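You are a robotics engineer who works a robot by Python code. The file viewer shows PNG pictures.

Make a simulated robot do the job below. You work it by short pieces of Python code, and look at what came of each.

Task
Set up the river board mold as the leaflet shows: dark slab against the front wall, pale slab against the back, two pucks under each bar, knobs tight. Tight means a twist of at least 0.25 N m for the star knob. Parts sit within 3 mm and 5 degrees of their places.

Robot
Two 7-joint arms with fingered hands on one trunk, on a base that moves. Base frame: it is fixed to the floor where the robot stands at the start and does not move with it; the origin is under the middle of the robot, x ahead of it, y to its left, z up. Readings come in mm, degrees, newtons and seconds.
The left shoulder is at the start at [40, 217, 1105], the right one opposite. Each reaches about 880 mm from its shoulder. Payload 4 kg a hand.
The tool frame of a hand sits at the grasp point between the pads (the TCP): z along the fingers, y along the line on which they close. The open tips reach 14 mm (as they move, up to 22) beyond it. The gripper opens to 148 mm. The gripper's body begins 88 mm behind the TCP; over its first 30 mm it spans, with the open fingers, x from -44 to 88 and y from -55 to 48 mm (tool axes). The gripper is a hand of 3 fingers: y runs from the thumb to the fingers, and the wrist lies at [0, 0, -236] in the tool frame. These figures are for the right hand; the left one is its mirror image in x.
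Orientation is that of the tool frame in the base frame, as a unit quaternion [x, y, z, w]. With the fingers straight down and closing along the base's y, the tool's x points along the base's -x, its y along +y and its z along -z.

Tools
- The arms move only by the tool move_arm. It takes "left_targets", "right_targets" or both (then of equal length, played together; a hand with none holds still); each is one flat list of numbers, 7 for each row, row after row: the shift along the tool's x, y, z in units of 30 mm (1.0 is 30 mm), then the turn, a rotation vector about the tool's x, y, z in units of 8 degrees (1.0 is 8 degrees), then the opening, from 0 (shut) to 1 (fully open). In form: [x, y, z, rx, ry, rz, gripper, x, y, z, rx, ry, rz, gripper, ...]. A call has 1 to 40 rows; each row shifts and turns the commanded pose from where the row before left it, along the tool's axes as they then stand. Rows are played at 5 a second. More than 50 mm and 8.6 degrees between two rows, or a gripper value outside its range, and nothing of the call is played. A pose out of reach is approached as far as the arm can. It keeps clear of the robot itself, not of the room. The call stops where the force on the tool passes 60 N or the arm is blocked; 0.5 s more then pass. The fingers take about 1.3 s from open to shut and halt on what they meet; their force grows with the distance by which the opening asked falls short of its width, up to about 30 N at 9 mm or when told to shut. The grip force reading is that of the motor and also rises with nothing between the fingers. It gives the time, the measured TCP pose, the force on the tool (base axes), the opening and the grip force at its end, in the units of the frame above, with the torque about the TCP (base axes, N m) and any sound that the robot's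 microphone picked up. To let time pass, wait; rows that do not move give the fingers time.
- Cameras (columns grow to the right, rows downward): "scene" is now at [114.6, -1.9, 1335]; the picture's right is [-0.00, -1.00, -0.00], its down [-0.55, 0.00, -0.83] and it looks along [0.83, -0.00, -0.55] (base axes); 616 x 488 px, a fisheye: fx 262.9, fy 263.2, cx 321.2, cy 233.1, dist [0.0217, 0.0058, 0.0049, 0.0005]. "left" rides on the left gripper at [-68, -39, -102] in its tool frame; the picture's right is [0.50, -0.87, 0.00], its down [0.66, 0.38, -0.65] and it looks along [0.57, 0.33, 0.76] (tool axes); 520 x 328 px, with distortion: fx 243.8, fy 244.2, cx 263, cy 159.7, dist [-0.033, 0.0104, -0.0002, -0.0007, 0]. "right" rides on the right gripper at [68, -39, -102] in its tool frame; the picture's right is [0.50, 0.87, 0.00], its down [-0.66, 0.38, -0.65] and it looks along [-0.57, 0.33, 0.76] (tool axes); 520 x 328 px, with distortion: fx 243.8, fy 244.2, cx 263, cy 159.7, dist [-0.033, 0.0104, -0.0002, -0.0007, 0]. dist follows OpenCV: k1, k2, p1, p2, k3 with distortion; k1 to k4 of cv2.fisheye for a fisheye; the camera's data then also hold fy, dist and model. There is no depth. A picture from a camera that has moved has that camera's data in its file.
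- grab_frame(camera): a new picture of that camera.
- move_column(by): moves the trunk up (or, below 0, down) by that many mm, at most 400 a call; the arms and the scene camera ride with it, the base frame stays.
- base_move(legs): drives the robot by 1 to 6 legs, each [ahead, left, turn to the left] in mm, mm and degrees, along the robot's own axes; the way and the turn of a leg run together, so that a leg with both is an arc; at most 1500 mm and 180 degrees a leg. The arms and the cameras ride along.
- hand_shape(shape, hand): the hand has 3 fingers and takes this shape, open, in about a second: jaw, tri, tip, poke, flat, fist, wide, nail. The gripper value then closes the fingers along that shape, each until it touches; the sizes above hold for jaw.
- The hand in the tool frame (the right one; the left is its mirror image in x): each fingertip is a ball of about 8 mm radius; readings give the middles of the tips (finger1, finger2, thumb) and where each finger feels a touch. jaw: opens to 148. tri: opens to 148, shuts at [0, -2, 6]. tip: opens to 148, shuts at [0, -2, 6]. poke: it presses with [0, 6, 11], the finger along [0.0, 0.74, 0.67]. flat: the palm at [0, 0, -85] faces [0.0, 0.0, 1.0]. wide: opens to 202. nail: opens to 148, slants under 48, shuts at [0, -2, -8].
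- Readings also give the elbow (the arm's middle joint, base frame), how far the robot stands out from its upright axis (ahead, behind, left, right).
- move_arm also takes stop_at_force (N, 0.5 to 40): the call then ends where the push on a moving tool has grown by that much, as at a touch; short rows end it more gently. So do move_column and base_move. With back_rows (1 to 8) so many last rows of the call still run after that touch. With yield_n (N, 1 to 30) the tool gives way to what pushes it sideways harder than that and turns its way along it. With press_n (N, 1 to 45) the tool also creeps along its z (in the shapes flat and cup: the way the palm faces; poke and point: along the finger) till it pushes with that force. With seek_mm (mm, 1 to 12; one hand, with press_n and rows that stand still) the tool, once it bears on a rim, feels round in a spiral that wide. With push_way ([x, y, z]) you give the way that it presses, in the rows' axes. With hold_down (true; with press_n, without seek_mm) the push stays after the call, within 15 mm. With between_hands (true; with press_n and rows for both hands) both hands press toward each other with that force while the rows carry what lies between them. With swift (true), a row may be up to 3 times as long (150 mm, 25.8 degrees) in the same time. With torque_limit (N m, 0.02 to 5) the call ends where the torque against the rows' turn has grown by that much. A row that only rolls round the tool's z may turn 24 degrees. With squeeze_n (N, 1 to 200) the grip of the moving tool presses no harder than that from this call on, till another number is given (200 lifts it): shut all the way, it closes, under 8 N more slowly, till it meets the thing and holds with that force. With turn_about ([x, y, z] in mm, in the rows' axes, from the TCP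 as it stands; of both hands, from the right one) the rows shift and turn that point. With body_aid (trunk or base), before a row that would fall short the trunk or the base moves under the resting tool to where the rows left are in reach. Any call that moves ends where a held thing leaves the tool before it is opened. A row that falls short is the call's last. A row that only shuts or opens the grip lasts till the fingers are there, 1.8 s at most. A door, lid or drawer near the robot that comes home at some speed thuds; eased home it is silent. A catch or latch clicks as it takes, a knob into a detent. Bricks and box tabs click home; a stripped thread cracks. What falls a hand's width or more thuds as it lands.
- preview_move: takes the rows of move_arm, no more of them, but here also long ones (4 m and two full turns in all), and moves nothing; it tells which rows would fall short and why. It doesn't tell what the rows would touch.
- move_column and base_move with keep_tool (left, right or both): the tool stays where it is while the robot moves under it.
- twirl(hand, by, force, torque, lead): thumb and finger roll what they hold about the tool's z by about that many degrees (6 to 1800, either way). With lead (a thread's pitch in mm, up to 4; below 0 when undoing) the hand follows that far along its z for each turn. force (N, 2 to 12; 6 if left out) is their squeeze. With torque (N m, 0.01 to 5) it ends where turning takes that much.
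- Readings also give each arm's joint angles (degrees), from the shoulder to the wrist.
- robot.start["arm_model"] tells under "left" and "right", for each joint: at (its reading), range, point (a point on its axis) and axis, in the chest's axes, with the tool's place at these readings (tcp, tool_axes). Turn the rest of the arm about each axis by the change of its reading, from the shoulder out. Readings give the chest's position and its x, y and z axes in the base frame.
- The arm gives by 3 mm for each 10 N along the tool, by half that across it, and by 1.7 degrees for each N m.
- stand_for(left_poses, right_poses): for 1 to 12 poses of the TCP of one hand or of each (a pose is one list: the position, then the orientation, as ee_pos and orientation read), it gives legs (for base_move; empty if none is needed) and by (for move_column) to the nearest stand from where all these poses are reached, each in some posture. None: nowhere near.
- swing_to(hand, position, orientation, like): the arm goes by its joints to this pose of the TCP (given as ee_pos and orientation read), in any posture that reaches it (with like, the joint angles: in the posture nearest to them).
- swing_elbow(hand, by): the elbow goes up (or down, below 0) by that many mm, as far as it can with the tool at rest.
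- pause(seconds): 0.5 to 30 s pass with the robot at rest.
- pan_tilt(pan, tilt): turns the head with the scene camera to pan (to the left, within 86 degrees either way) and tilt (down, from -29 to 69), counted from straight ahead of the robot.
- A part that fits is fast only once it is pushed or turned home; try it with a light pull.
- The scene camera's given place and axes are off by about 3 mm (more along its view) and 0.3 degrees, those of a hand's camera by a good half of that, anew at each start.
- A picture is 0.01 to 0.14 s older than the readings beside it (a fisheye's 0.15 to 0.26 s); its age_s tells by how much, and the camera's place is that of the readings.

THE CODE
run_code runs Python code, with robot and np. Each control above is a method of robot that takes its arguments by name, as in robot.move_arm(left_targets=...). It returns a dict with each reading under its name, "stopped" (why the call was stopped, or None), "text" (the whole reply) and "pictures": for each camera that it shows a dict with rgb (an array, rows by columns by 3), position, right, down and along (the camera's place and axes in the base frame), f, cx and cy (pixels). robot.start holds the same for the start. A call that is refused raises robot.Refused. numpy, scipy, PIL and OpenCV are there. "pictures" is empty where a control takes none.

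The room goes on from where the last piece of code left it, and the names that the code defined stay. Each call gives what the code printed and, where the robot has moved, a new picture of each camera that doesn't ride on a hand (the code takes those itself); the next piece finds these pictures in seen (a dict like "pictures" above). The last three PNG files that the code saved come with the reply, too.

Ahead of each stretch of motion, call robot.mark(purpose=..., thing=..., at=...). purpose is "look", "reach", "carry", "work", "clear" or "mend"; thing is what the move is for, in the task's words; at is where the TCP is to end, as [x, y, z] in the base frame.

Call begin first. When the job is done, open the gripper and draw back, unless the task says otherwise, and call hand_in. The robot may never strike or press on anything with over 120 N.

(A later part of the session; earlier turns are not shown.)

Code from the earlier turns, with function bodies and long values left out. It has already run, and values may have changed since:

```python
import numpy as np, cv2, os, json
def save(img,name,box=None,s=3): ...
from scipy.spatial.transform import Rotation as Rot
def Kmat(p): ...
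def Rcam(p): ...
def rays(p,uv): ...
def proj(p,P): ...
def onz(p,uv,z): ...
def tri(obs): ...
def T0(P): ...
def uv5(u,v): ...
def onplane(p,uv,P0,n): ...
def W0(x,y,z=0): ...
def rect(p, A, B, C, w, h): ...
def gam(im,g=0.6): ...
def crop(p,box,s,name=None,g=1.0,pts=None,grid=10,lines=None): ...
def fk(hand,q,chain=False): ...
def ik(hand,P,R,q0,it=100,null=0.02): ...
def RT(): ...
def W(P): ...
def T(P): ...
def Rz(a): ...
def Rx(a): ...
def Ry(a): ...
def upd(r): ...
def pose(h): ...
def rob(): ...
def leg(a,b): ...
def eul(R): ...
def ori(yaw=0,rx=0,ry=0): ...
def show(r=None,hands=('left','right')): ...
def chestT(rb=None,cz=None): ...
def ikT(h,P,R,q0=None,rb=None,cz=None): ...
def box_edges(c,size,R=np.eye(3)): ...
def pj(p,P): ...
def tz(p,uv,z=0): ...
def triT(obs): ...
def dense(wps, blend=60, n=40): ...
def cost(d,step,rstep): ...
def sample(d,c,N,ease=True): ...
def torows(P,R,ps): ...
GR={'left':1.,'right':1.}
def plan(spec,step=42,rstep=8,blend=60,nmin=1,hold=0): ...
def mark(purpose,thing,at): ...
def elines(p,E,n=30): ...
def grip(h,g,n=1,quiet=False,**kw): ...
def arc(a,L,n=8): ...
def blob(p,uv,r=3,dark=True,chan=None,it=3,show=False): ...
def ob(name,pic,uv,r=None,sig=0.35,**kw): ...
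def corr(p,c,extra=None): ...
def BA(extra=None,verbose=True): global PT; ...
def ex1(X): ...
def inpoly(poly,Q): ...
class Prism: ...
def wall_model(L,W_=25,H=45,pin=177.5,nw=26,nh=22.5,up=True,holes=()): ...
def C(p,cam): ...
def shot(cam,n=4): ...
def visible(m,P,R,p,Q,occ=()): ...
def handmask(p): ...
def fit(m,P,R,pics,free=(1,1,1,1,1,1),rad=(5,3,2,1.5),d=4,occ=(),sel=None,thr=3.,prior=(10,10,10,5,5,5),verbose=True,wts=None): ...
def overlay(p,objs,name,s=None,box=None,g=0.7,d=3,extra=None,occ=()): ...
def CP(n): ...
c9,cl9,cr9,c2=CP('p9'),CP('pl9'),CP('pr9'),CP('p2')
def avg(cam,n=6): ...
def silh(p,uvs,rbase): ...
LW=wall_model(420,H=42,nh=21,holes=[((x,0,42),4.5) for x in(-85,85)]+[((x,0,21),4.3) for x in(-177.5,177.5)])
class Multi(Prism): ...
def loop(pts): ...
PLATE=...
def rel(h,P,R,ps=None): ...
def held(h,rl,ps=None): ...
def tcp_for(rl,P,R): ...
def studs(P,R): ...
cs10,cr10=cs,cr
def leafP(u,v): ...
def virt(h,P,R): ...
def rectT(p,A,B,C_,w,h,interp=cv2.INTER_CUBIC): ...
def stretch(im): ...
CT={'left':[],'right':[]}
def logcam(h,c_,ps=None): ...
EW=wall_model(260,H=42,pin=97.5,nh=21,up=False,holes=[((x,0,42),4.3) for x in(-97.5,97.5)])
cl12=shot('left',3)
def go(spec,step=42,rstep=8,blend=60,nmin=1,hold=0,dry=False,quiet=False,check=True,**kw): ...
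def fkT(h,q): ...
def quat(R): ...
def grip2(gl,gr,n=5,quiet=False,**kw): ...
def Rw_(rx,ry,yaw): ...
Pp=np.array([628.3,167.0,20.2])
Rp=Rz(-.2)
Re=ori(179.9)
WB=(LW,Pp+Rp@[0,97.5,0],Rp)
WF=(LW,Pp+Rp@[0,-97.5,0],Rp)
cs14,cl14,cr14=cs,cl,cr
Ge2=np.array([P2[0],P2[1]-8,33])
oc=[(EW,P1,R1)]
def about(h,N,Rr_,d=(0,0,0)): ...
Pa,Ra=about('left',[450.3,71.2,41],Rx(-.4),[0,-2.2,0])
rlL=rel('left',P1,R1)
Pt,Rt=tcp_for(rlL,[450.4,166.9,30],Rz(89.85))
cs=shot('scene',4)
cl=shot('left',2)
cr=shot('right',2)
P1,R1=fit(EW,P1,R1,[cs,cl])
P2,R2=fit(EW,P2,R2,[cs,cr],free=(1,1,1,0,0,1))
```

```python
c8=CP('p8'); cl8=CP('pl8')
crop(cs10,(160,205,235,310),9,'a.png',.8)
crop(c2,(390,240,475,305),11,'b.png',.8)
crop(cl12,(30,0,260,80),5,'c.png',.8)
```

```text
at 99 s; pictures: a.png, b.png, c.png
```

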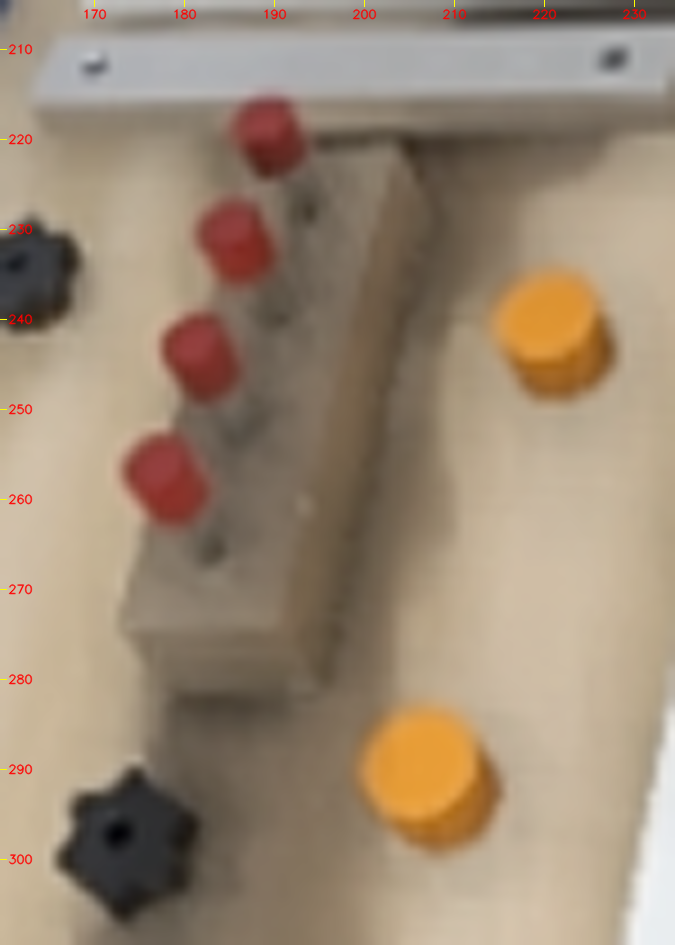

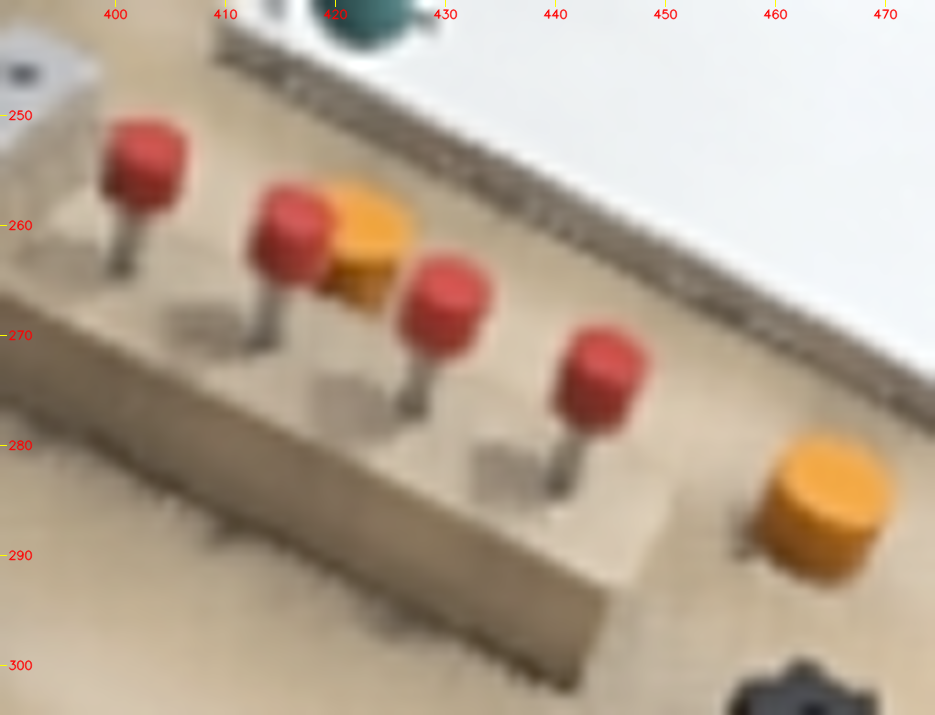

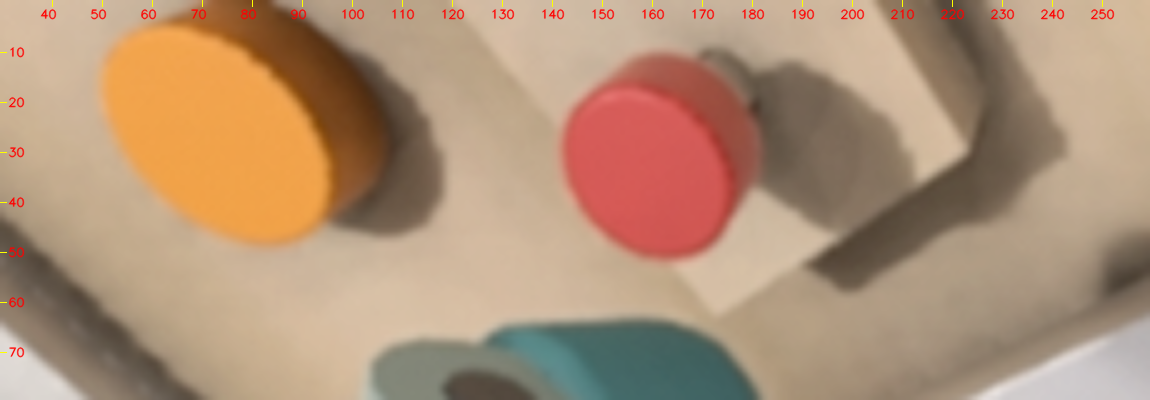

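```python
def cyl(r,z0,z1,n=24,holes=()):
    t=np.arange(n)*2*np.pi/n; return Prism(np.c_[np.cos(t),np.sin(t)]*r*1.004,(0,1),z0,z1,holes)
cs10b=dict(cs10); cs10b['position']=cs10['position']+RT()@np.array([-1.3,1.5,0])
tops=[triT([(cs10b,a),(c2,b)]) for a,b in(((177.3,256.7),(444.4,272)),((181.4,243),(430.2,265.4)),((185.3,230.2),(416.3,258.9)),((189,218.5),(402.8,253)))]
for t in tops: print(t)
print(triT([(cs10b,(189,218.5)),(c2,(402.8,253)),(cl12,(158.5,34))]))
print('feet',[triT([(cs10b,a),(c2,b)])[0] for a,b in(((183,265.7),(440.3,283.8)),((193.5,227.7),(400.4,264)))])
print('puck',triT([(cs10b,(220,239.3)),(c2,(422,259.7)),(cl12,(73.5,26))]),triT([(cs10b,(206.2,289.2)),(c2,(465,283.5))]))
for r_,h_ in((9,16),(10,14),(10,16),(10,18),(11,16)):
    print(r_,h_,end=' '); fit(cyl(r_,-h_,0),tops[3][0],np.eye(3),[cs10b,c2,cl12,c8],free=(1,1,1,0,0,0),d=1.5,rad=(3,2,1.5))
for r_,h_ in((14,22),(15,20),(15,22),(15,24),(16,22)):
    print(r_,h_,end=' '); fit(cyl(r_,-h_,0),[334,226,25],np.eye(3),[cs10b,c9,cl12,cl9,cl14],free=(1,1,1,0,0,0),d=2,rad=(5,3,2,1.5))
```

```text
(array([274.6, 140. ,  75.8]), [array([ 0.1, -0.3]), array([0.2, 0.2])])
(array([271.4, 180. ,  75.6]), [array([ 0.1, -0.3]), array([0.1, 0.2])])
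(array([268.1, 220.1,  75.8]), [array([ 0. , -0.3]), array([0.1, 0.2])])
(array([264.3, 259.8,  75.3]), [array([ 0. , -0.2]), array([0.1, 0.2])])
(array([264.4, 259.5,  75.5]), [array([-0. , -0.1]), array([0.2, 0.2]), array([0.5, 0.5])])
feet [array([273. , 139.3,  38.1]), array([263.8, 259.5,  39.1])]
puck (array([344.3, 232.2,  23.6]), [array([-0.2,  0.2]), array([-0.1,  0.2]), array([-0.8,  1.5])]) (array([343.7,  89. ,  21.7]), [array([ 0. , -0.2]), array([0.1, 0.1])])
9 16 fit [263.2 258.8  78.9] rx,ry,yaw [0.0, 0.0, 0.0] n [34, 34, 33, 36] med 0.21 sd [0.23, 0.13, 0.36, 0.0, 0.0, 0.0]
10 14 fit [263.4 259.6  77.6] rx,ry,yaw [0.0, 0.0, 0.0] n [36, 36, 34, 36] med 0.31 sd [0.23, 0.13, 0.38, 0.0, 0.0, 0.0]
10 16 fit [263.9 259.8  77.8] rx,ry,yaw [0.0, 0.0, 0.0] n [36, 36, 34, 36] med 0.34 sd [0.24, 0.15, 0.47, 0.0, 0.0, 0.0]
10 18 fit [264.1 259.7  77.5] rx,ry,yaw [0.0, 0.0, 0.0] n [36, 30, 34, 35] med 0.39 sd [0.26, 0.17, 0.49, 0.0, 0.0, 0.0]
11 16 fit [264.7 260.4  78.7] rx,ry,yaw [0.0, 0.0, 0.0] n [34, 35, 23, 35] med 0.55 sd [0.29, 0.2, 0.59, 0.0, 0.0, 0.0]
14 22 fit [346.5 231.7  23. ] rx,ry,yaw [0.0, 0.0, 0.0] n [35, 36, 15, 15, 22] med 0.37 sd [0.23, 0.21, 0.3, 0.0, 0.0, 0.0]
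15 20 fit [345.6 232.8  22.8] rx,ry,yaw [0.0, 0.0, 0.0] n [36, 36, 30, 18, 32] med 0.29 sd [0.21, 0.19, 0.27, 0.0, 0.0, 0.0]
15 22 fit [345.5 232.9  22.8] rx,ry,yaw [0.0, 0.0, 0.0] n [36, 36, 30, 18, 33] med 0.31 sd [0.21, 0.23, 0.28, 0.0, 0.0, 0.0]
15 24 fit [345.2 233.   23.1] rx,ry,yaw [0.0, 0.0, 0.0] n [36, 36, 30, 16, 31] med 0.28 sd [0.18, 0.22, 0.27, 0.0, 0.0, 0.0]
16 22 fit [345.  232.8  22.5] rx,ry,yaw [0.0, 0.0, 0.0] n [72, 72, 64, 33, 70] med 0.36 sd [0.1, 0.1, 0.17, 0.0, 0.0, 0.0]
at 99 s; pictures: none, as the robot has not moved
```

```python
PINS=[np.array(x) for x in([274.3,139.8,76.5],[271,179.8,76.5],[267.5,219.8,76.5],[264,259.5,76.5])]
mark('reach','right end wall',pose('right')[0])
r=grip2(.36,.14,6)
cr=shot('right',2); cs=shot('scene',4); logcam('right',cr)
P2,R2=fit(EW,P2,R2,[cr,cs]); rlR=rel('right',P2,R2); print(rlR[0])
PtR,RtR=tcp_for(rlR,Pp+Rp@[177.5,0,52],Rp@Rz(-90)); print(PtR,eul(RtR))
PR,RR=pose('right'); PL,RL=pose('left'); Rpin=ori(240)
mark('carry','right end wall',PtR)
r=go({'right':[(PR+[5,-3,105],RR,None,.9),(PtR+[0,40,50],Rz(15)@RtR),(PtR,RtR,None,.4)],
      'left':[(PL+[-3,-3,75],RL),(PINS[0]+[0,0,50],Rpin,.6)]},step=35,rstep=7.5,blend=[45,40])
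cs=shot('scene',8); cr=shot('right',3); cl=shot('left',3); logcam('left',cl);logcam('right',cr)
P2,R2=held('right',rlR); print('expected',P2)
P2,R2=fit(EW,P2,R2,[cr,cs]); oc=[(EW,P2,R2),(EW,np.array([451,166.5,20.2]),Rz(89.8))]
for nm,pics in(('scene',[cs]),('right',[cr])):
    print(nm)
    fit(EW,P2,R2,pics,free=(1,1,0,0,0,1),rad=(3,2,1.5))
    Bw=fit(*WB,pics,free=(1,1,0,0,0,1),occ=oc,rad=(3,2,1.5)); Fw=fit(*WF,pics,free=(1,1,0,0,0,1),occ=oc,rad=(3,2,1.5))
    objs=[(EW,P2,R2),(LW,*Bw),(LW,*Fw)]
    if nm=='scene': overlay(cs,objs,'a.png',occ=oc,box=(215,195,445,325))
    else: overlay(cr,objs,'b.png',occ=oc,box=(0,0,520,328),s=2)
```

```text
stopped: None t 102.6
  > left_mean force [0.05, -0.03, 0.09]
  > right_mean force [-0.14, -0.14, 0.14]
  > right_touch [[4.2, 7.7, 3.4], [-3.1, 7.5, 2.7], [0.1, -19.2, 4.8]]
  > left joints allow a turn about the tool's z of [330.0, -60.0]
  > right joints allow a turn about the tool's z of [180.0, -180.0]
left T [457.8 167.9  50.7] rx,ry,yaw [  2.7   2.1 -89.1] F [-0.3 -0.4 -0.7] M [-0.01, 0.03, 0.03] open 54.3 grip 0.1
   q [80.8, 35.9, -85.0, 117.4, -139.0, 116.3, 132.9] elbow [196.4  75.5 279. ] tips [[-29.7, 18.4, 6.8], [29.8, 16.5, 5.6], [0.3, -34.0, 4.0]]
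right T [702.7 362.5  32.1] rx,ry,yaw [  -0.1   -0.  -180. ] F [ 0.1  0.6 -0.1] M [-0.01, 0.0, 0.01] open 30.6 grip 30.0
   q [89.8, 10.7, -103.1, 52.4, -110.8, 94.9, 12.4] elbow [857.4 131.  319.7] tips [[6.2, 12.1, -0.2], [-3.8, 11.3, 0.0], [0.0, -23.6, 5.3]]
fit [701.1 369.1   2.8] rx,ry,yaw [-5.84, 1.73, 1.55] n [114, 199] med 0.27 sd [0.24, 0.24, 0.23, 0.37, 0.13, 0.09]
[-1.6 -6.6 29.3]
[796.3 165.9 100.7] [-1.9 -5.7 88.3]
stopped: None t 107.7
  > right_touch [[3.4, 7.5, 3.0], [-3.6, 9.5, 3.4], [-0.5, -19.3, 4.7]]
  > left joints allow a turn about the tool's z of [250.0, -120.0]
  > right joints allow a turn about the tool's z of [70.0, -310.0]
right T [794.2 165.3  99.4] rx,ry,yaw [-1.8 -5.8 88.4] F [ 0.2  0.6 -4.2] M [0.03, 0.01, -0.01] open 30.7 grip 30.7
   q [94.9, 39.8, -94.6, 114.7, -124.8, 113.9, 128.8] elbow [1031.6   64.1  348.4] tips [[6.2, 12.1, -0.2], [-3.8, 11.3, 0.0], [0.0, -23.6, 5.3]]
left T [273.7 137.7 124.1] rx,ry,yaw [   0.1    0.1 -119.8] F [-0.  -0.6  0.4] M [0.0, 0.0, 0.01] open 88.5 grip 0.0
   q [93.8, 65.5, -87.8, 119.5, -124.4, 115.3, 76.0] elbow [ 66.8 -55.8 337.2] tips [[-45.0, 25.9, 6.2], [45.2, 26.0, 5.6], [-0.4, -52.2, 6.5]]
expected [803.8 165.9  70.9]
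fit [802.7 164.   75.8] rx,ry,yaw [-1.34, -3.39, -91.69] n [160, 138] med 0.23 sd [0.07, 0.35, 0.18, 0.08, 0.15, 0.04]
scene
fit [802.3 163.5  75.8] rx,ry,yaw [-1.32, -3.4, -91.28] n [136] med 0.19 sd [0.43, 0.34, 0.0, 0.0, 0.0, 0.27]
fit [628.1 264.6  20.2] rx,ry,yaw [0.0, 0.0, 0.19] n [271] med 0.21 sd [0.33, 0.21, 0.0, 0.0, 0.0, 0.11]
fit [627.8  68.7  20.2] rx,ry,yaw [0.0, 0.0, -0.11] n [353] med 0.2 sd [0.24, 0.12, 0.0, 0.0, 0.0, 0.06]
right
fit [802.6 164.2  75.8] rx,ry,yaw [-1.34, -3.39, -91.72] n [162] med 0.22 sd [0.04, 0.21, 0.0, 0.0, 0.0, 0.04]
fit [628.2 267.3  20.2] rx,ry,yaw [0.0, 0.0, -0.19] n [139] med 0.2 sd [0.12, 0.16, 0.0, 0.0, 0.0, 0.08]
fit [625.4  68.7  20.2] rx,ry,yaw [0.0, 0.0, -0.26] n [70] med 0.24 sd [0.24, 0.17, 0.0, 0.0, 0.0, 0.1]
at 108 s; pictures: scene, a.png, b.png
```

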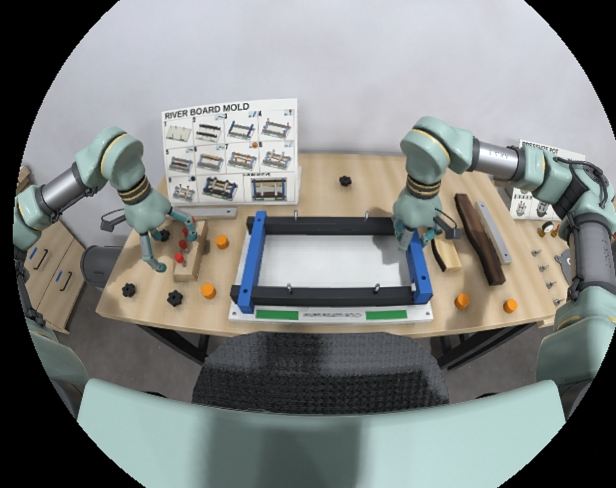

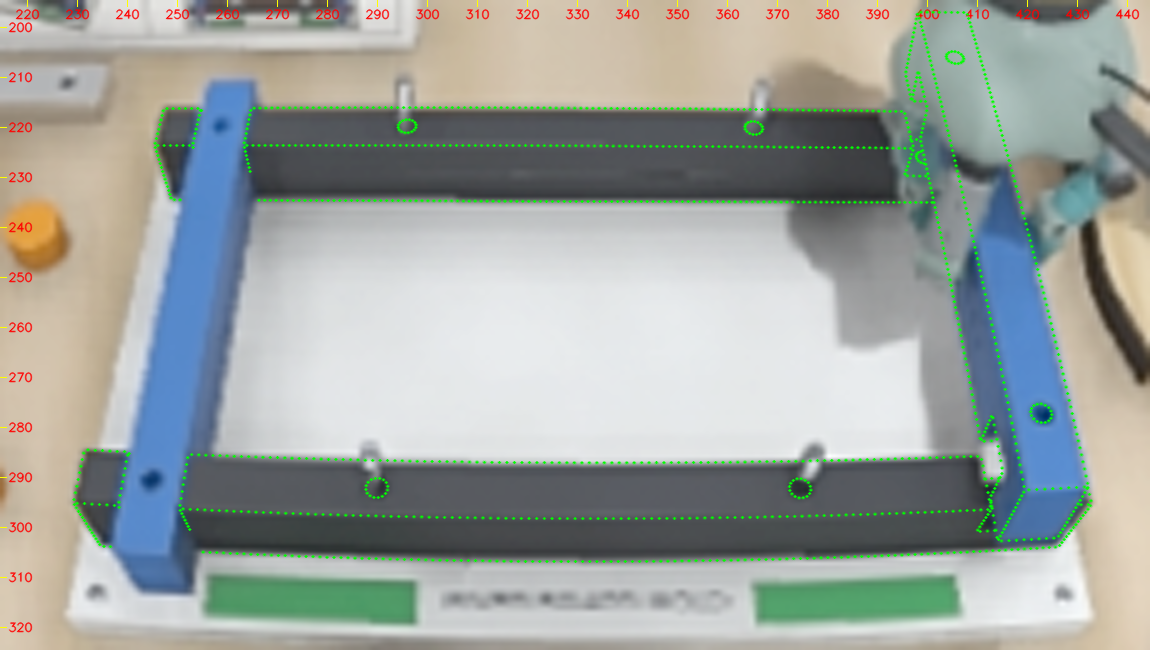

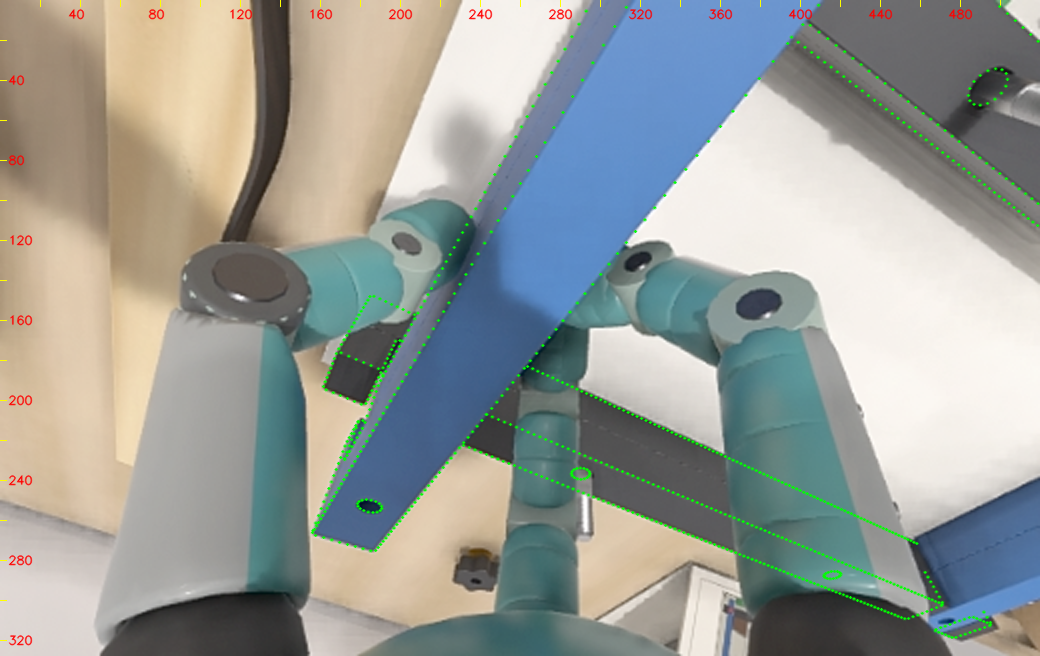

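```python
class Placed(Prism):
    def __init__(s,m,P,R=np.eye(3)):
        s.m,s.P,s.R=m,np.array(P,float),R; s.E=[(R@a+s.P,R@b+s.P) for a,b in m.E]
    def inside(s,Q): return s.m.inside((Q-s.P)@s.R)
def ang(R): return np.round(Rot.from_matrix(R).as_euler('zxy',degrees=True)[[1,2,0]],2)
parts=[PLATE,Placed(LW,[0,97.5,0]),Placed(LW,[0,-97.5,0]),Placed(EW,[-177.5,0,0],Rz(90))]
MOLD=Multi(parts)
def against(m,P,R,p,mold,free=(1,1,1,1,1,1),prior=(10,10,10,5,5,5),name=None,box=None,s=None,rad=(5,3,2,1.5)):
    Pm,Rm=fit(m,P,R,[p],free=free,prior=prior,rad=rad)
    Pq,Rq=fit(mold,Pp,Rp,[p],occ=[(m,Pm,Rm)],prior=(3,3,3,.2,.2,.3))
    print('   in mold frame',(Rq.T@(Pm-Pq)).round(1),ang(Rq.T@Rm))
    if name: overlay(p,[(m,Pm,Rm),(mold,Pq,Rq)],name,occ=[(m,Pm,Rm)],box=box,s=s)
    return Pm,Rm,Pq,Rq
for p_,n in((cs,'a.png'),(cr,'b.png')):
    Pm,Rm,Pq,Rq=against(EW,P2,R2,p_,MOLD,name=n)
    for y in(97.5,-97.5):
        a,b=fit(LW,Pq+Rq@[0,y,0],Rq,[p_],free=(1,1,0,0,0,1),occ=oc,rad=(3,2,1.5),verbose=False); print('     right notch',(Rq.T@(a+b@[177.5,0,0]-Pq)).round(1),'left',(Rq.T@(a+b@[-177.5,0,0]-Pq)).round(1))
a,b=fit(EW,[451,166.5,20.2],Rz(89.8),[cs],free=(1,1,1,1,0,1))
```

```text
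fit [806.5 159.8  65.7] rx,ry,yaw [-5.75, -2.69, -93.07] n [143] med 0.2 sd [2.0, 2.49, 4.71, 1.26, 0.65, 0.67]
fit [627.6 166.9  19.7] rx,ry,yaw [0.49, -0.41, -0.26] n [1048] med 0.2 sd [0.14, 0.21, 0.33, 0.09, 0.12, 0.06]
   in mold frame [179.3  -5.9  44.8] [ -6.2  -2.3 -92.8]
     right notch [177.5  97.8  -0. ] left [-177.5   97.1    0. ]
     right notch [178.  -97.6  -0. ] left [-177.   -97.3   -0. ]
fit [802.7 166.7  74.3] rx,ry,yaw [-1.3, -3.97, -91.81] n [163] med 0.11 sd [0.07, 0.65, 0.27, 0.16, 0.14, 0.05]
fit [627.5 166.6  22.8] rx,ry,yaw [0.07, 0.03, -0.24] n [317] med 0.18 sd [0.09, 0.09, 0.13, 0.09, 0.03, 0.04]
   in mold frame [175.1   0.9  51.6] [ -1.4  -4.  -91.6]
     right notch [177.6  97.7  -0. ] left [-177.4   97.2    0. ]
     right notch [177.6 -97.5   0. ] left [-177.4  -97.4   -0. ]
fit [450.2 166.5  20.1] rx,ry,yaw [0.08, 0.0, 89.9] n [251] med 0.15 sd [0.8, 1.8, 2.49, 0.49, 0.0, 0.19]
at 108 s; pictures: a.png, b.png
```

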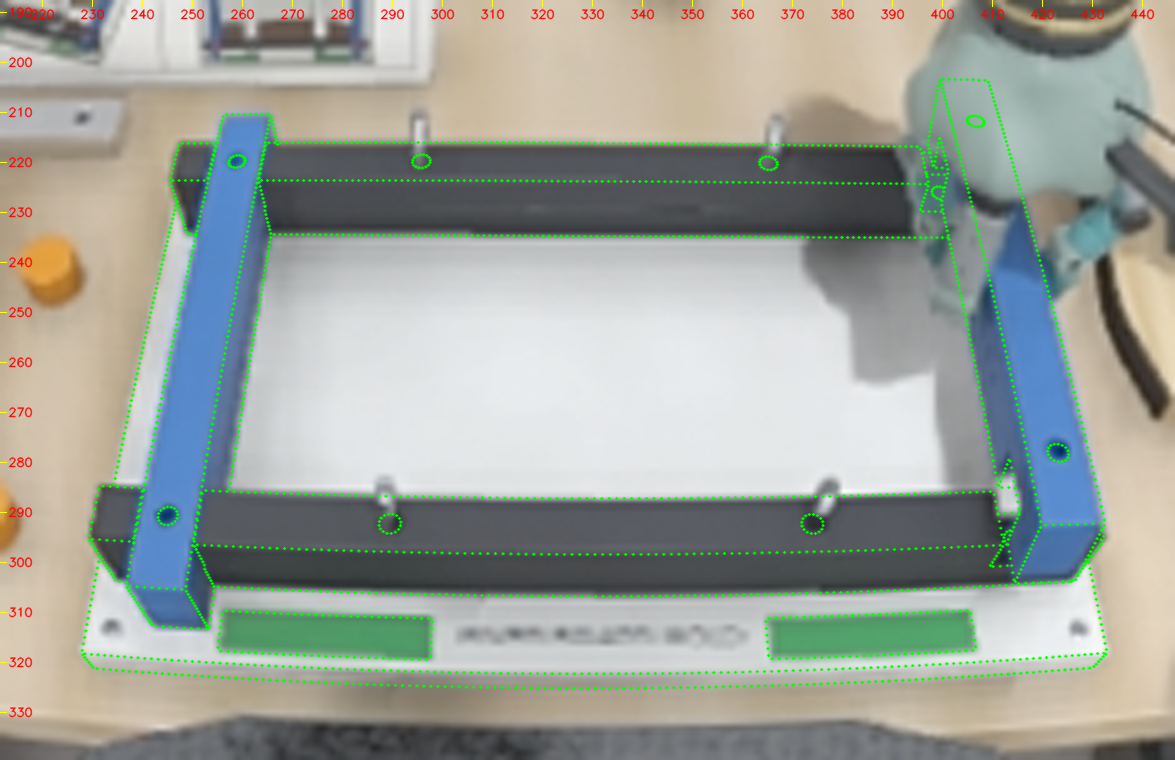

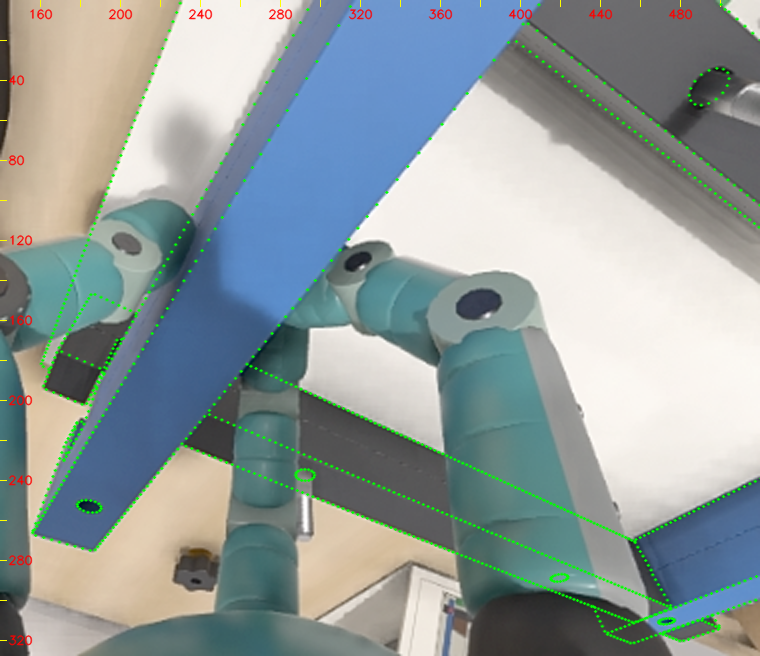

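```python
Pp=np.array([628.0,166.8,20.2]); Rp=Rz(-.23)
def M(v): return Pp+Rp@np.array(v,float)
def reg(p,mold,occ=(),prior=(3,3,3,.2,.2,.3),verbose=True,rad=(4,3,2,1.5),sel=None):
    Pq,Rq=fit(mold,Pp,Rp,[p],occ=occ,prior=prior,verbose=verbose,rad=rad,sel=sel)
    D=Rp@Rq.T; q=dict(p); q['position']=W(Pp+D@(T(p['position'])-Pq))
    q['right'],q['down'],q['along']=(RT()@D@RT().T@Rcam(p)).T; q['D']=(D,Pq); return q
def inM(P,R): return (Rp.T@(P-Pp)).round(1),ang(Rp.T@R)
gs,gr=reg(cs,MOLD,oc[:1]),reg(cr,MOLD,oc[:1])
P2,R2=fit(EW,P2+[0,1,-2.5],R2,[gs,gr]); print(inM(P2,R2))
rlR=rel('right',P2,R2)
Pt,Rt=tcp_for(rlR,M([177.6,0,47]),Rp@Rz(-90))
mark('carry','right end wall',Pt)
r=go({'right':[(Pt,Rt)]},step=3,rstep=2)
cs=shot('scene',8); cr=shot('right',3); logcam('right',cr)
P2,R2=held('right',rlR); oc=[(EW,P2,R2)]
gs,gr=reg(cs,MOLD,oc),reg(cr,MOLD,oc)
P2,R2=fit(EW,P2,R2,[gs,gr]); print(inM(P2,R2))
print(inM(*fit(EW,P2,R2,[gr],prior=(10,10,10,1,2,5))),inM(*fit(EW,P2,R2,[gs],free=(1,1,0,0,0,1))))
overlay(gr,[(EW,P2,R2),(MOLD,Pp,Rp)],'a.png',occ=oc,box=(130,130,330,300)); overlay(gs,[(EW,P2,R2),(MOLD,Pp,Rp)],'b.png',occ=oc,box=(350,215,445,325));
```

```text
fit [627.6 166.9  19.7] rx,ry,yaw [0.49, -0.4, -0.26] n [1049] med 0.2 sd [0.14, 0.21, 0.32, 0.09, 0.12, 0.06]
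fit [627.5 166.6  22.8] rx,ry,yaw [0.07, 0.03, -0.24] n [318] med 0.18 sd [0.09, 0.09, 0.13, 0.09, 0.03, 0.04]
fit [803.2 164.   74.5] rx,ry,yaw [-2.03, -2.75, -91.48] n [135, 150] med 0.24 sd [0.15, 0.32, 0.18, 0.08, 0.27, 0.04]
(array([175.2,  -2.1,  54.3]), array([ -2. ,  -2.8, -91.2]))
stopped: None t 108.8
  > right_touch [None, None, [-0.2, -19.0, 5.6]]
  > right joints allow a turn about the tool's z of [70.0, -310.0]
right T [798.6 167.8  94.4] rx,ry,yaw [ 0.2 -3.  89.5] F [-0.5  0.4 -1.9] M [-0.01, 0.03, 0.0] open 30.6 grip 29.8
   q [93.0, 42.4, -93.2, 116.5, -125.6, 110.5, 128.8] elbow [1043.7   56.7  341.7] tips [[6.2, 12.1, -0.2], [-3.8, 11.3, 0.0], [0.0, -23.6, 5.3]]
fit [627.5 167.   19.6] rx,ry,yaw [0.52, -0.45, -0.28] n [1072] med 0.2 sd [0.15, 0.23, 0.36, 0.09, 0.12, 0.06]
fit [626.8 166.1  23. ] rx,ry,yaw [0.17, 0.13, -0.09] n [301] med 0.17 sd [0.09, 0.09, 0.12, 0.08, 0.03, 0.04]
fit [805.7 167.1  66.5] rx,ry,yaw [0.26, -0.35, -90.42] n [143, 156] med 0.25 sd [0.13, 0.27, 0.15, 0.08, 0.24, 0.04]
(array([177.7,   1. ,  46.3]), array([  0.3,  -0.3, -90.2]))
fit [805.4 170.2  64.4] rx,ry,yaw [0.71, -1.17, -90.72] n [164] med 0.13 sd [0.09, 0.69, 0.25, 0.16, 0.14, 0.06]
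fit [805.8 167.   66.5] rx,ry,yaw [0.26, -0.35, -90.4] n [143] med 0.19 sd [0.44, 0.3, 0.0, 0.0, 0.0, 0.27]
(array([177.4,   4.1,  44.2]), array([  0.7,  -1.2, -90.5])) (array([177.8,   0.9,  46.3]), array([  0.3,  -0.3, -90.2]))
at 109 s; pictures: scene, a.png, b.png
```

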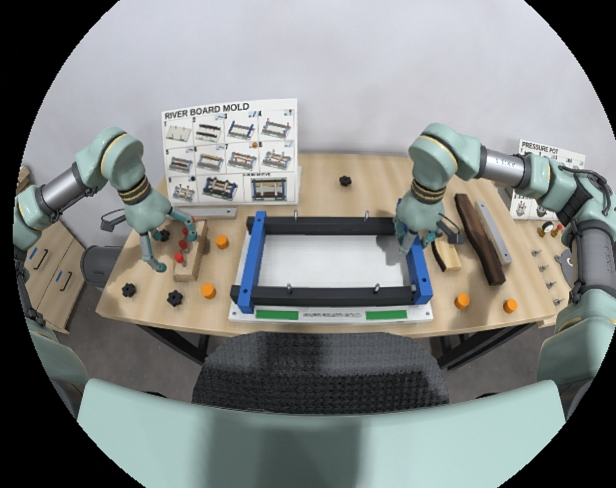

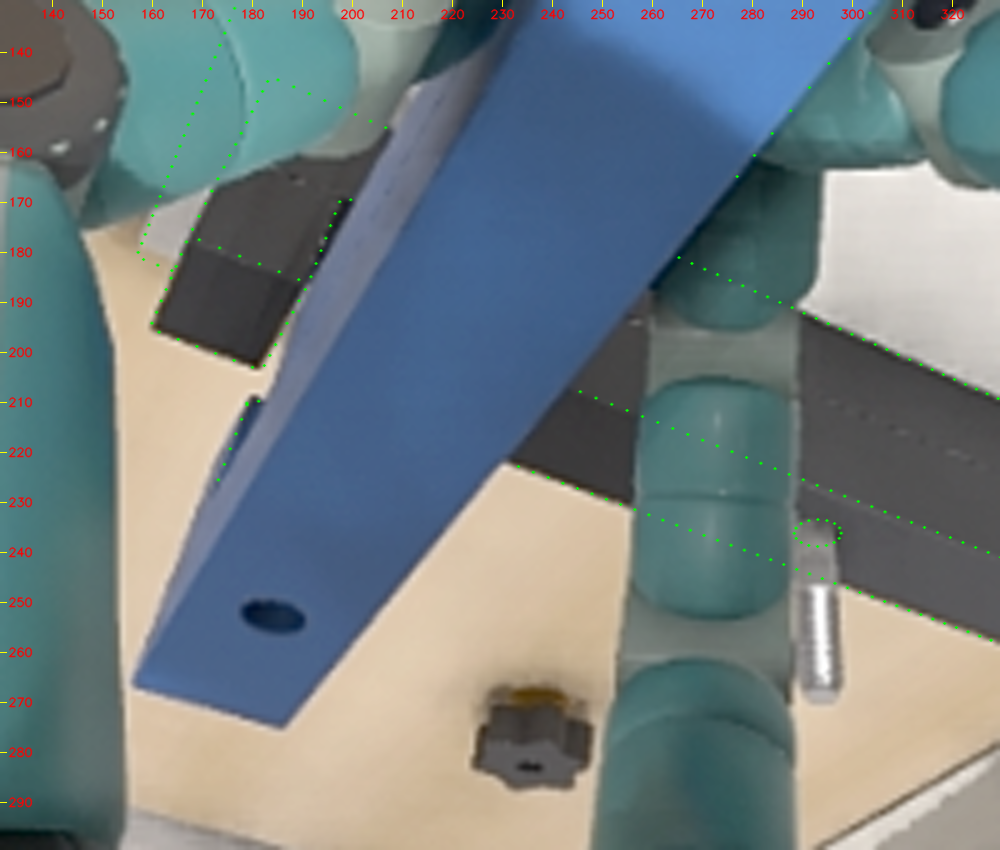

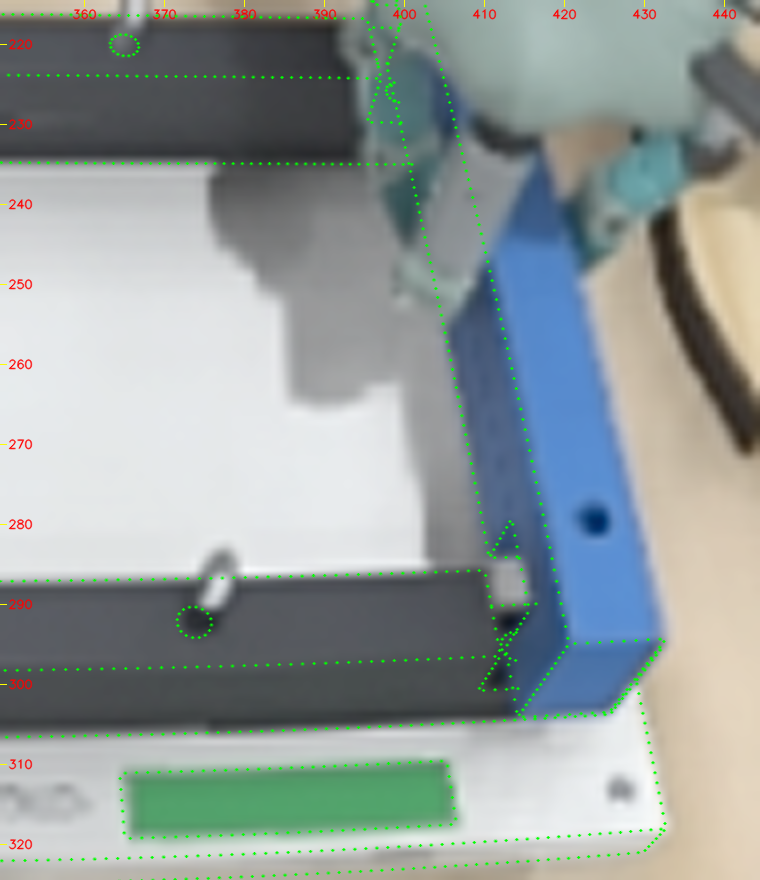

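```python
rlR=rel('right',M([177.6,1.5,45.8]),Rp@Rw_(.4,-.6,-90.3))
Pt,Rt=tcp_for(rlR,M([177.6,0,44]),Rp@Rz(-90))
mark('carry','right end wall',Pt+[0,0,-44])
r=go({'right':[(Pt,Rt,None,.4),(Pt+[0,0,-47],Rt)]},step=4,blend=0,stop_at_force=6)
cs=shot('scene',6); cr=shot('right',2); logcam('right',cr)
P2,R2=held('right',rlR); print('expected',inM(P2,R2)); oc=[(EW,P2,R2)]
gs,gr=reg(cs,MOLD,oc),reg(cr,MOLD,oc)
P2,R2=fit(EW,P2,R2,[gs,gr],rad=(7,5,3,2,1.5)); print(inM(P2,R2))
overlay(gr,[(EW,P2,R2)],'a.png',box=(0,0,520,328),s=2); overlay(gs,[(EW,P2,R2)],'b.png',box=(350,215,445,325));
```

```text
stopped: None t 112.0
  > right_touch [None, None, [0.1, -19.2, 5.6]]
  > right joints allow a turn about the tool's z of [70.0, -310.0]
right T [800.1 166.9  47.5] rx,ry,yaw [ 0.1 -2.5 89.4] F [0.3 0.4 1.3] M [-0.01, -0.0, 0.02] open 30.6 grip 30.0
   q [87.2, 42.7, -94.3, 116.3, -129.4, 106.2, 130.7] elbow [1047.3   52.2  307.8] tips [[6.2, 12.1, -0.2], [-3.8, 11.3, 0.0], [0.0, -23.6, 5.3]]
expected (array([178.8,   0.6,  -1.2]), array([  0.3,  -0. , -90.4]))
fit [627.6 167.   19.8] rx,ry,yaw [0.41, -0.39, -0.2] n [1063] med 0.21 sd [0.14, 0.21, 0.31, 0.09, 0.12, 0.06]
fit [626.5 168.1  21.4] rx,ry,yaw [-0.04, -0.21, -0.33] n [203] med 0.28 sd [0.09, 0.15, 0.27, 0.2, 0.04, 0.07]
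fit [805.9 166.   20.4] rx,ry,yaw [-0.27, 0.68, -90.03] n [124, 147] med 0.21 sd [0.08, 0.28, 0.16, 0.09, 0.15, 0.04]
(array([177.9,  -0.1,   0.2]), array([ -0.3,   0.7, -89.8]))
at 112 s; pictures: scene, a.png, b.png
```

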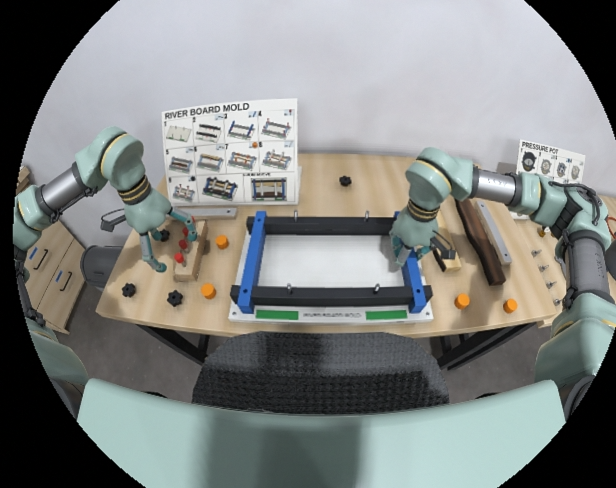

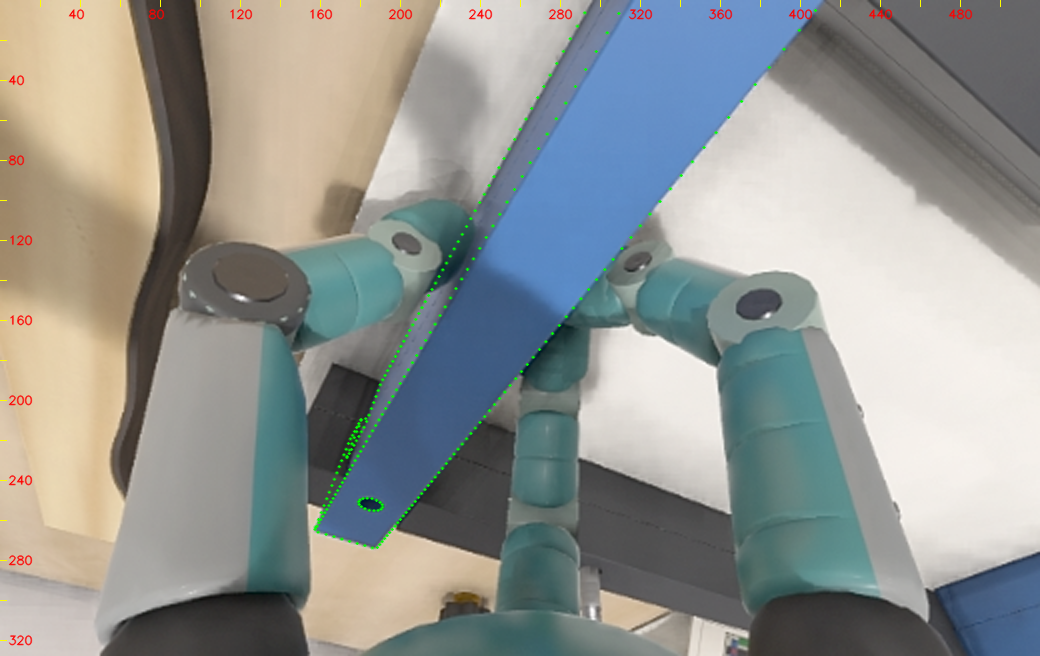

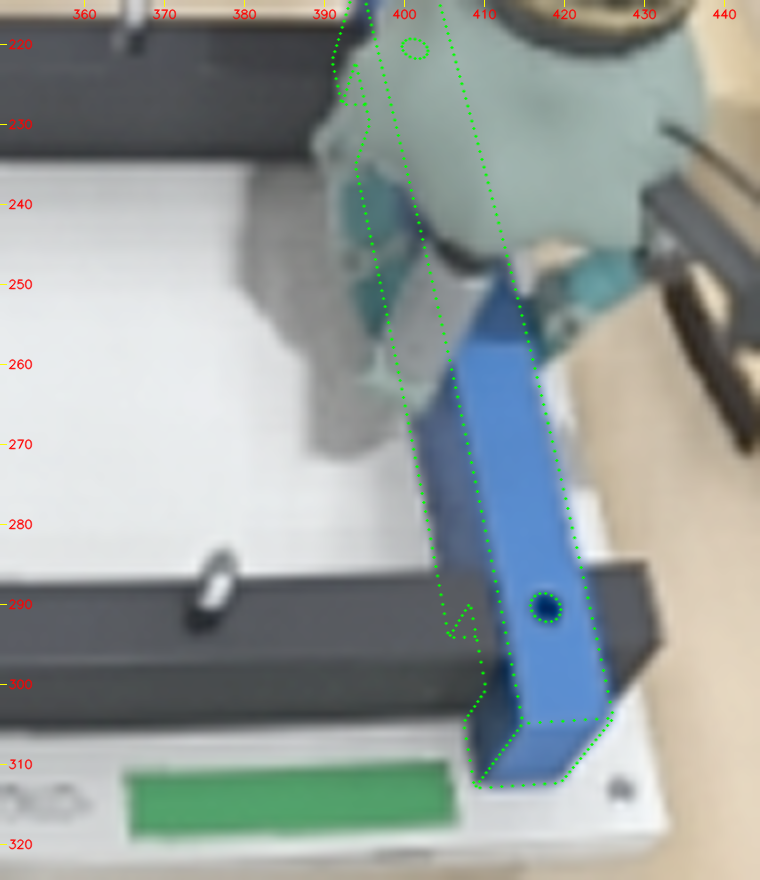

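```python
MOLD=Multi(parts+[Placed(EW,[177.5,0,0],Rz(90))])
PR,RR=pose('right')
mark('clear','right end wall',PR+[0,0,70])
r=grip('right',.36,quiet=True)
mark('reach','dark slab',[975,235,150])
r=go({'right':[(PR+[0,0,80],RR),([890,200,150],ori(170),.6),([975,235,150],ori(250),.7)]},rstep=8.4,blend=[40,40])
mark('reach','pin 1',PINS[0]+[0,0,25])
r=upd(robot.hand_shape(shape='tip',hand='left')); GR['left']=1; show(r,['left'])
r=go({'left':[(PINS[0]+[0,0,25],Rpin,.27)]},step=6)
cl=shot('left',3); logcam('left',cl); cs=shot('scene',6); cr=shot('right',3)
HEAD=cyl(9,-16,0)
Ph,_=fit(HEAD,PINS[0],np.eye(3),[cl],free=(1,1,0,0,0,0),d=1.5); print(Ph-pose('left')[0])
overlay(cl,[(HEAD,Ph,np.eye(3))],'a.png',box=(0,0,520,328),s=2,d=1.5); crop(cr,(0,0,520,328),2,'b.png',.8,grid=20);
```

```text
stopped: None t 118.5
  > right joints allow a turn about the tool's z of [270.0, -100.0]
right T [976.3 235.4 148.7] rx,ry,yaw [  -0.3   -0.  -109.7] F [-0.2 -1.  -0.1] M [-0.01, 0.03, -0.02] open 101.4 grip 0.0
   q [112.7, 55.1, -113.8, 91.7, -109.2, 102.5, -68.9] elbow [1105.8  -15.9  407.3] tips [[50.8, 29.7, 6.1], [-51.1, 29.7, 5.3], [-0.2, -58.7, 6.1]]
stopped: None t 119.4
left T [274.4 136.7 124.8] rx,ry,yaw [   0.1    0.1 -119.8] F [ 1.   0.2 -0.5] M [-0.02, -0.0, -0.02] open 144.7 grip 0.0
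   q [93.8, 65.5, -87.8, 119.4, -124.4, 115.3, 76.0] elbow [ 66.8 -55.8 337.2] tips [[-71.4, 40.9, 5.5], [70.7, 41.1, 5.4], [0.3, -81.4, 6.2]]
stopped: None t 121.8
  > left joints allow a turn about the tool's z of [260.0, -120.0]
left T [273.6 141.4 100.8] rx,ry,yaw [   0.1    0.1 -120. ] F [ 0.1 -0.6 -0.4] M [0.02, -0.06, 0.0] open 37.3 grip 0.1
   q [90.4, 65.3, -88.2, 118.7, -125.6, 111.9, 77.1] elbow [ 68.7 -52.7 326.1] tips [[-16.8, 9.0, 3.6], [16.4, 8.7, 2.5], [0.2, -24.4, 4.3]]
fit [272.2 141.4  76.5] rx,ry,yaw [0.0, 0.0, 0.0] n [29] med 0.53 sd [0.29, 0.21, 0.0, 0.0, 0.0, 0.0]
[ -1.4  -0.  -24.3]
at 122 s; pictures: scene, a.png, b.png
```

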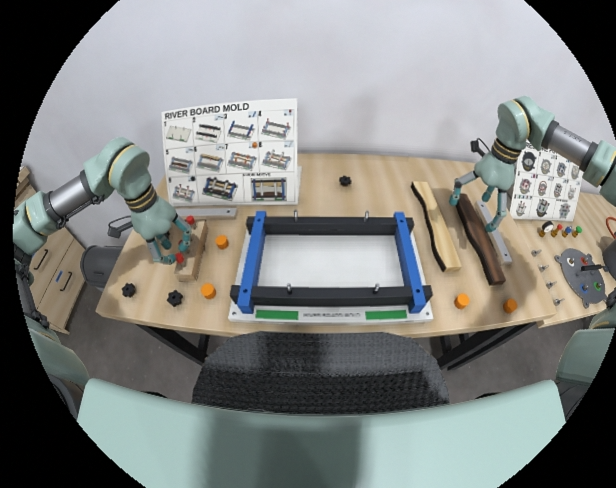

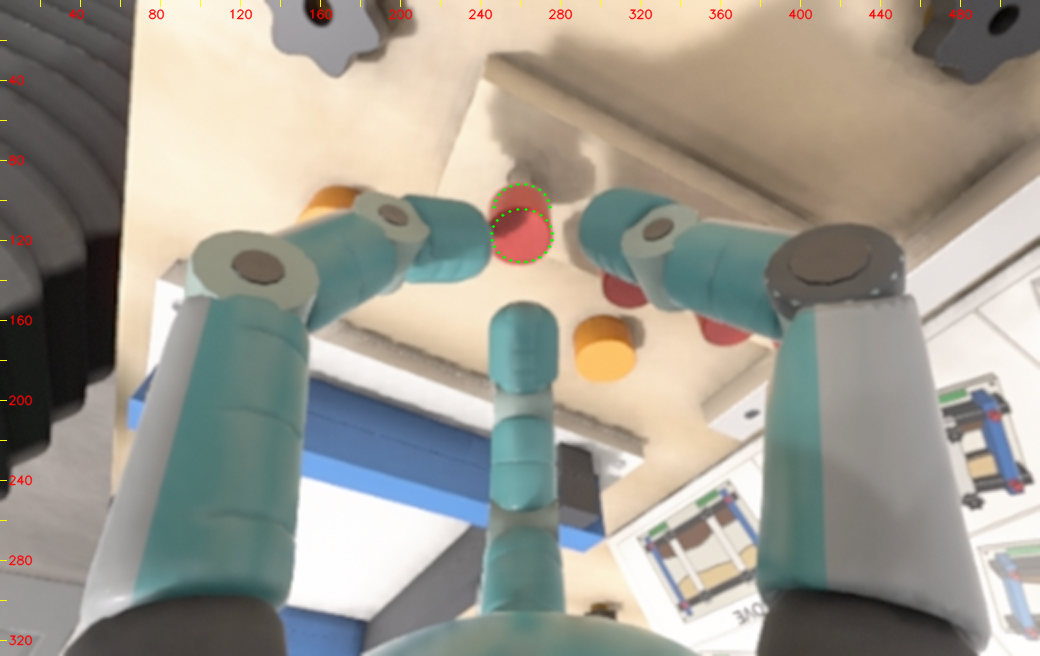

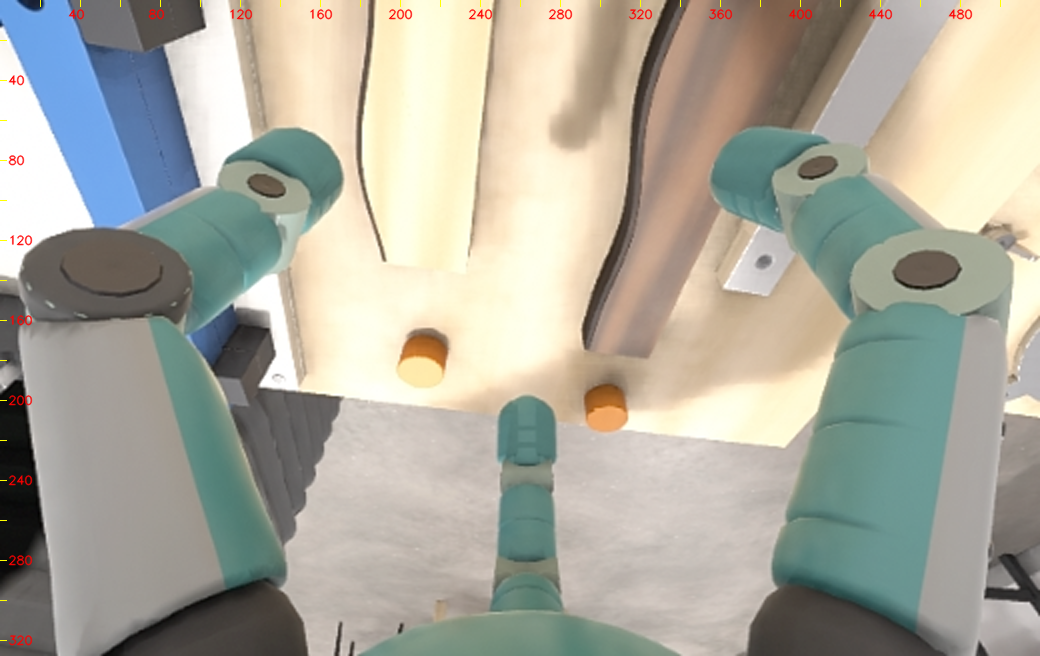

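```python
def camtool(h):
    t=np.mean([x[0] for x in CT[h]],0); R=Rot.from_matrix([x[1] for x in CT[h]]).mean().as_matrix(); return t,R
print(camtool('left')[0],np.std([x[0] for x in CT['left']],0),camtool('right')[0],np.std([x[0] for x in CT['right']],0))
def hshot(h,n=3):
    p=shot(h,n); logcam(h,p); t,Rc=camtool(h); P,R=pose(h); q=dict(p)
    q['position']=W(P+R@t); q['right'],q['down'],q['along']=(RT()@R@Rc).T; return q
cl=hshot('left'); Ph,_=fit(HEAD,PINS[0],np.eye(3),[cl],free=(1,1,0,0,0,0),d=1.5)
Ph2,_=fit(HEAD,PINS[0],np.eye(3),[cl,cs],free=(1,1,1,0,0,0),d=1.5)
G=np.r_[(Ph[:2]+Ph2[:2])/2,75]-Rpin@[0,-2.8,0]
mark('reach','pin 1',G)
r=go({'left':[(G,Rpin,.27)]},step=8,stop_at_force=5)
r=grip('left',0,n=4,squeeze_n=14)
cl=hshot('left',2); crop(cl,(130,20,400,260),4,'a.png',.8)
```

```text
[ -65.6  -38.2 -100.8] [0.7 0.8 0.9] [  67.5  -38.5 -102.8] [1.2 0.9 0.8]
fit [273.7 140.8  76.5] rx,ry,yaw [0.0, 0.0, 0.0] n [28] med 0.59 sd [0.27, 0.21, 0.0, 0.0, 0.0, 0.0]
fit [273.4 140.5  77.7] rx,ry,yaw [0.0, 0.0, 0.0] n [31, 9] med 0.3 sd [0.46, 0.37, 0.96, 0.0, 0.0, 0.0]
stopped: None t 123.6
  > left joints allow a turn about the tool's z of [260.0, -120.0]
left T [277.5 137.8  74.2] rx,ry,yaw [  -0.    -0.5 -119.8] F [-0.5  0.5 -1. ] M [0.0, -0.01, 0.0] open 40.6 grip 0.0
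   q [86.4, 65.4, -88.2, 119.5, -126.5, 108.1, 79.6] elbow [ 69.  -55.1 317.5] tips [[-24.8, 14.6, 6.6], [23.5, 13.4, 5.7], [0.0, -27.7, 6.5]]
stopped: None t 125.4
  > left_mean force [-0.06, 0.21, 0.19]
  > left_touch [[-9.2, 3.7, 4.3], [7.4, 5.2, 6.5], [0.1, -10.9, 5.6]]
  > right_mean force [-0.02, 0.03, 0.08]
  > left joints allow a turn about the tool's z of [260.0, -120.0]
left T [277.  138.   73.7] rx,ry,yaw [   0.2   -0.3 -119.8] F [-0.8  0.4  0. ] M [0.01, 0.03, -0.03] open 16.5 grip 9.5
   q [86.4, 65.5, -88.2, 119.5, -126.6, 108.0, 79.7] elbow [ 69.  -55.1 317.5] tips [[-12.4, 7.2, 4.9], [11.7, 8.2, 6.4], [-0.5, -15.9, 5.3]]
at 125 s; pictures: scene, a.png
```

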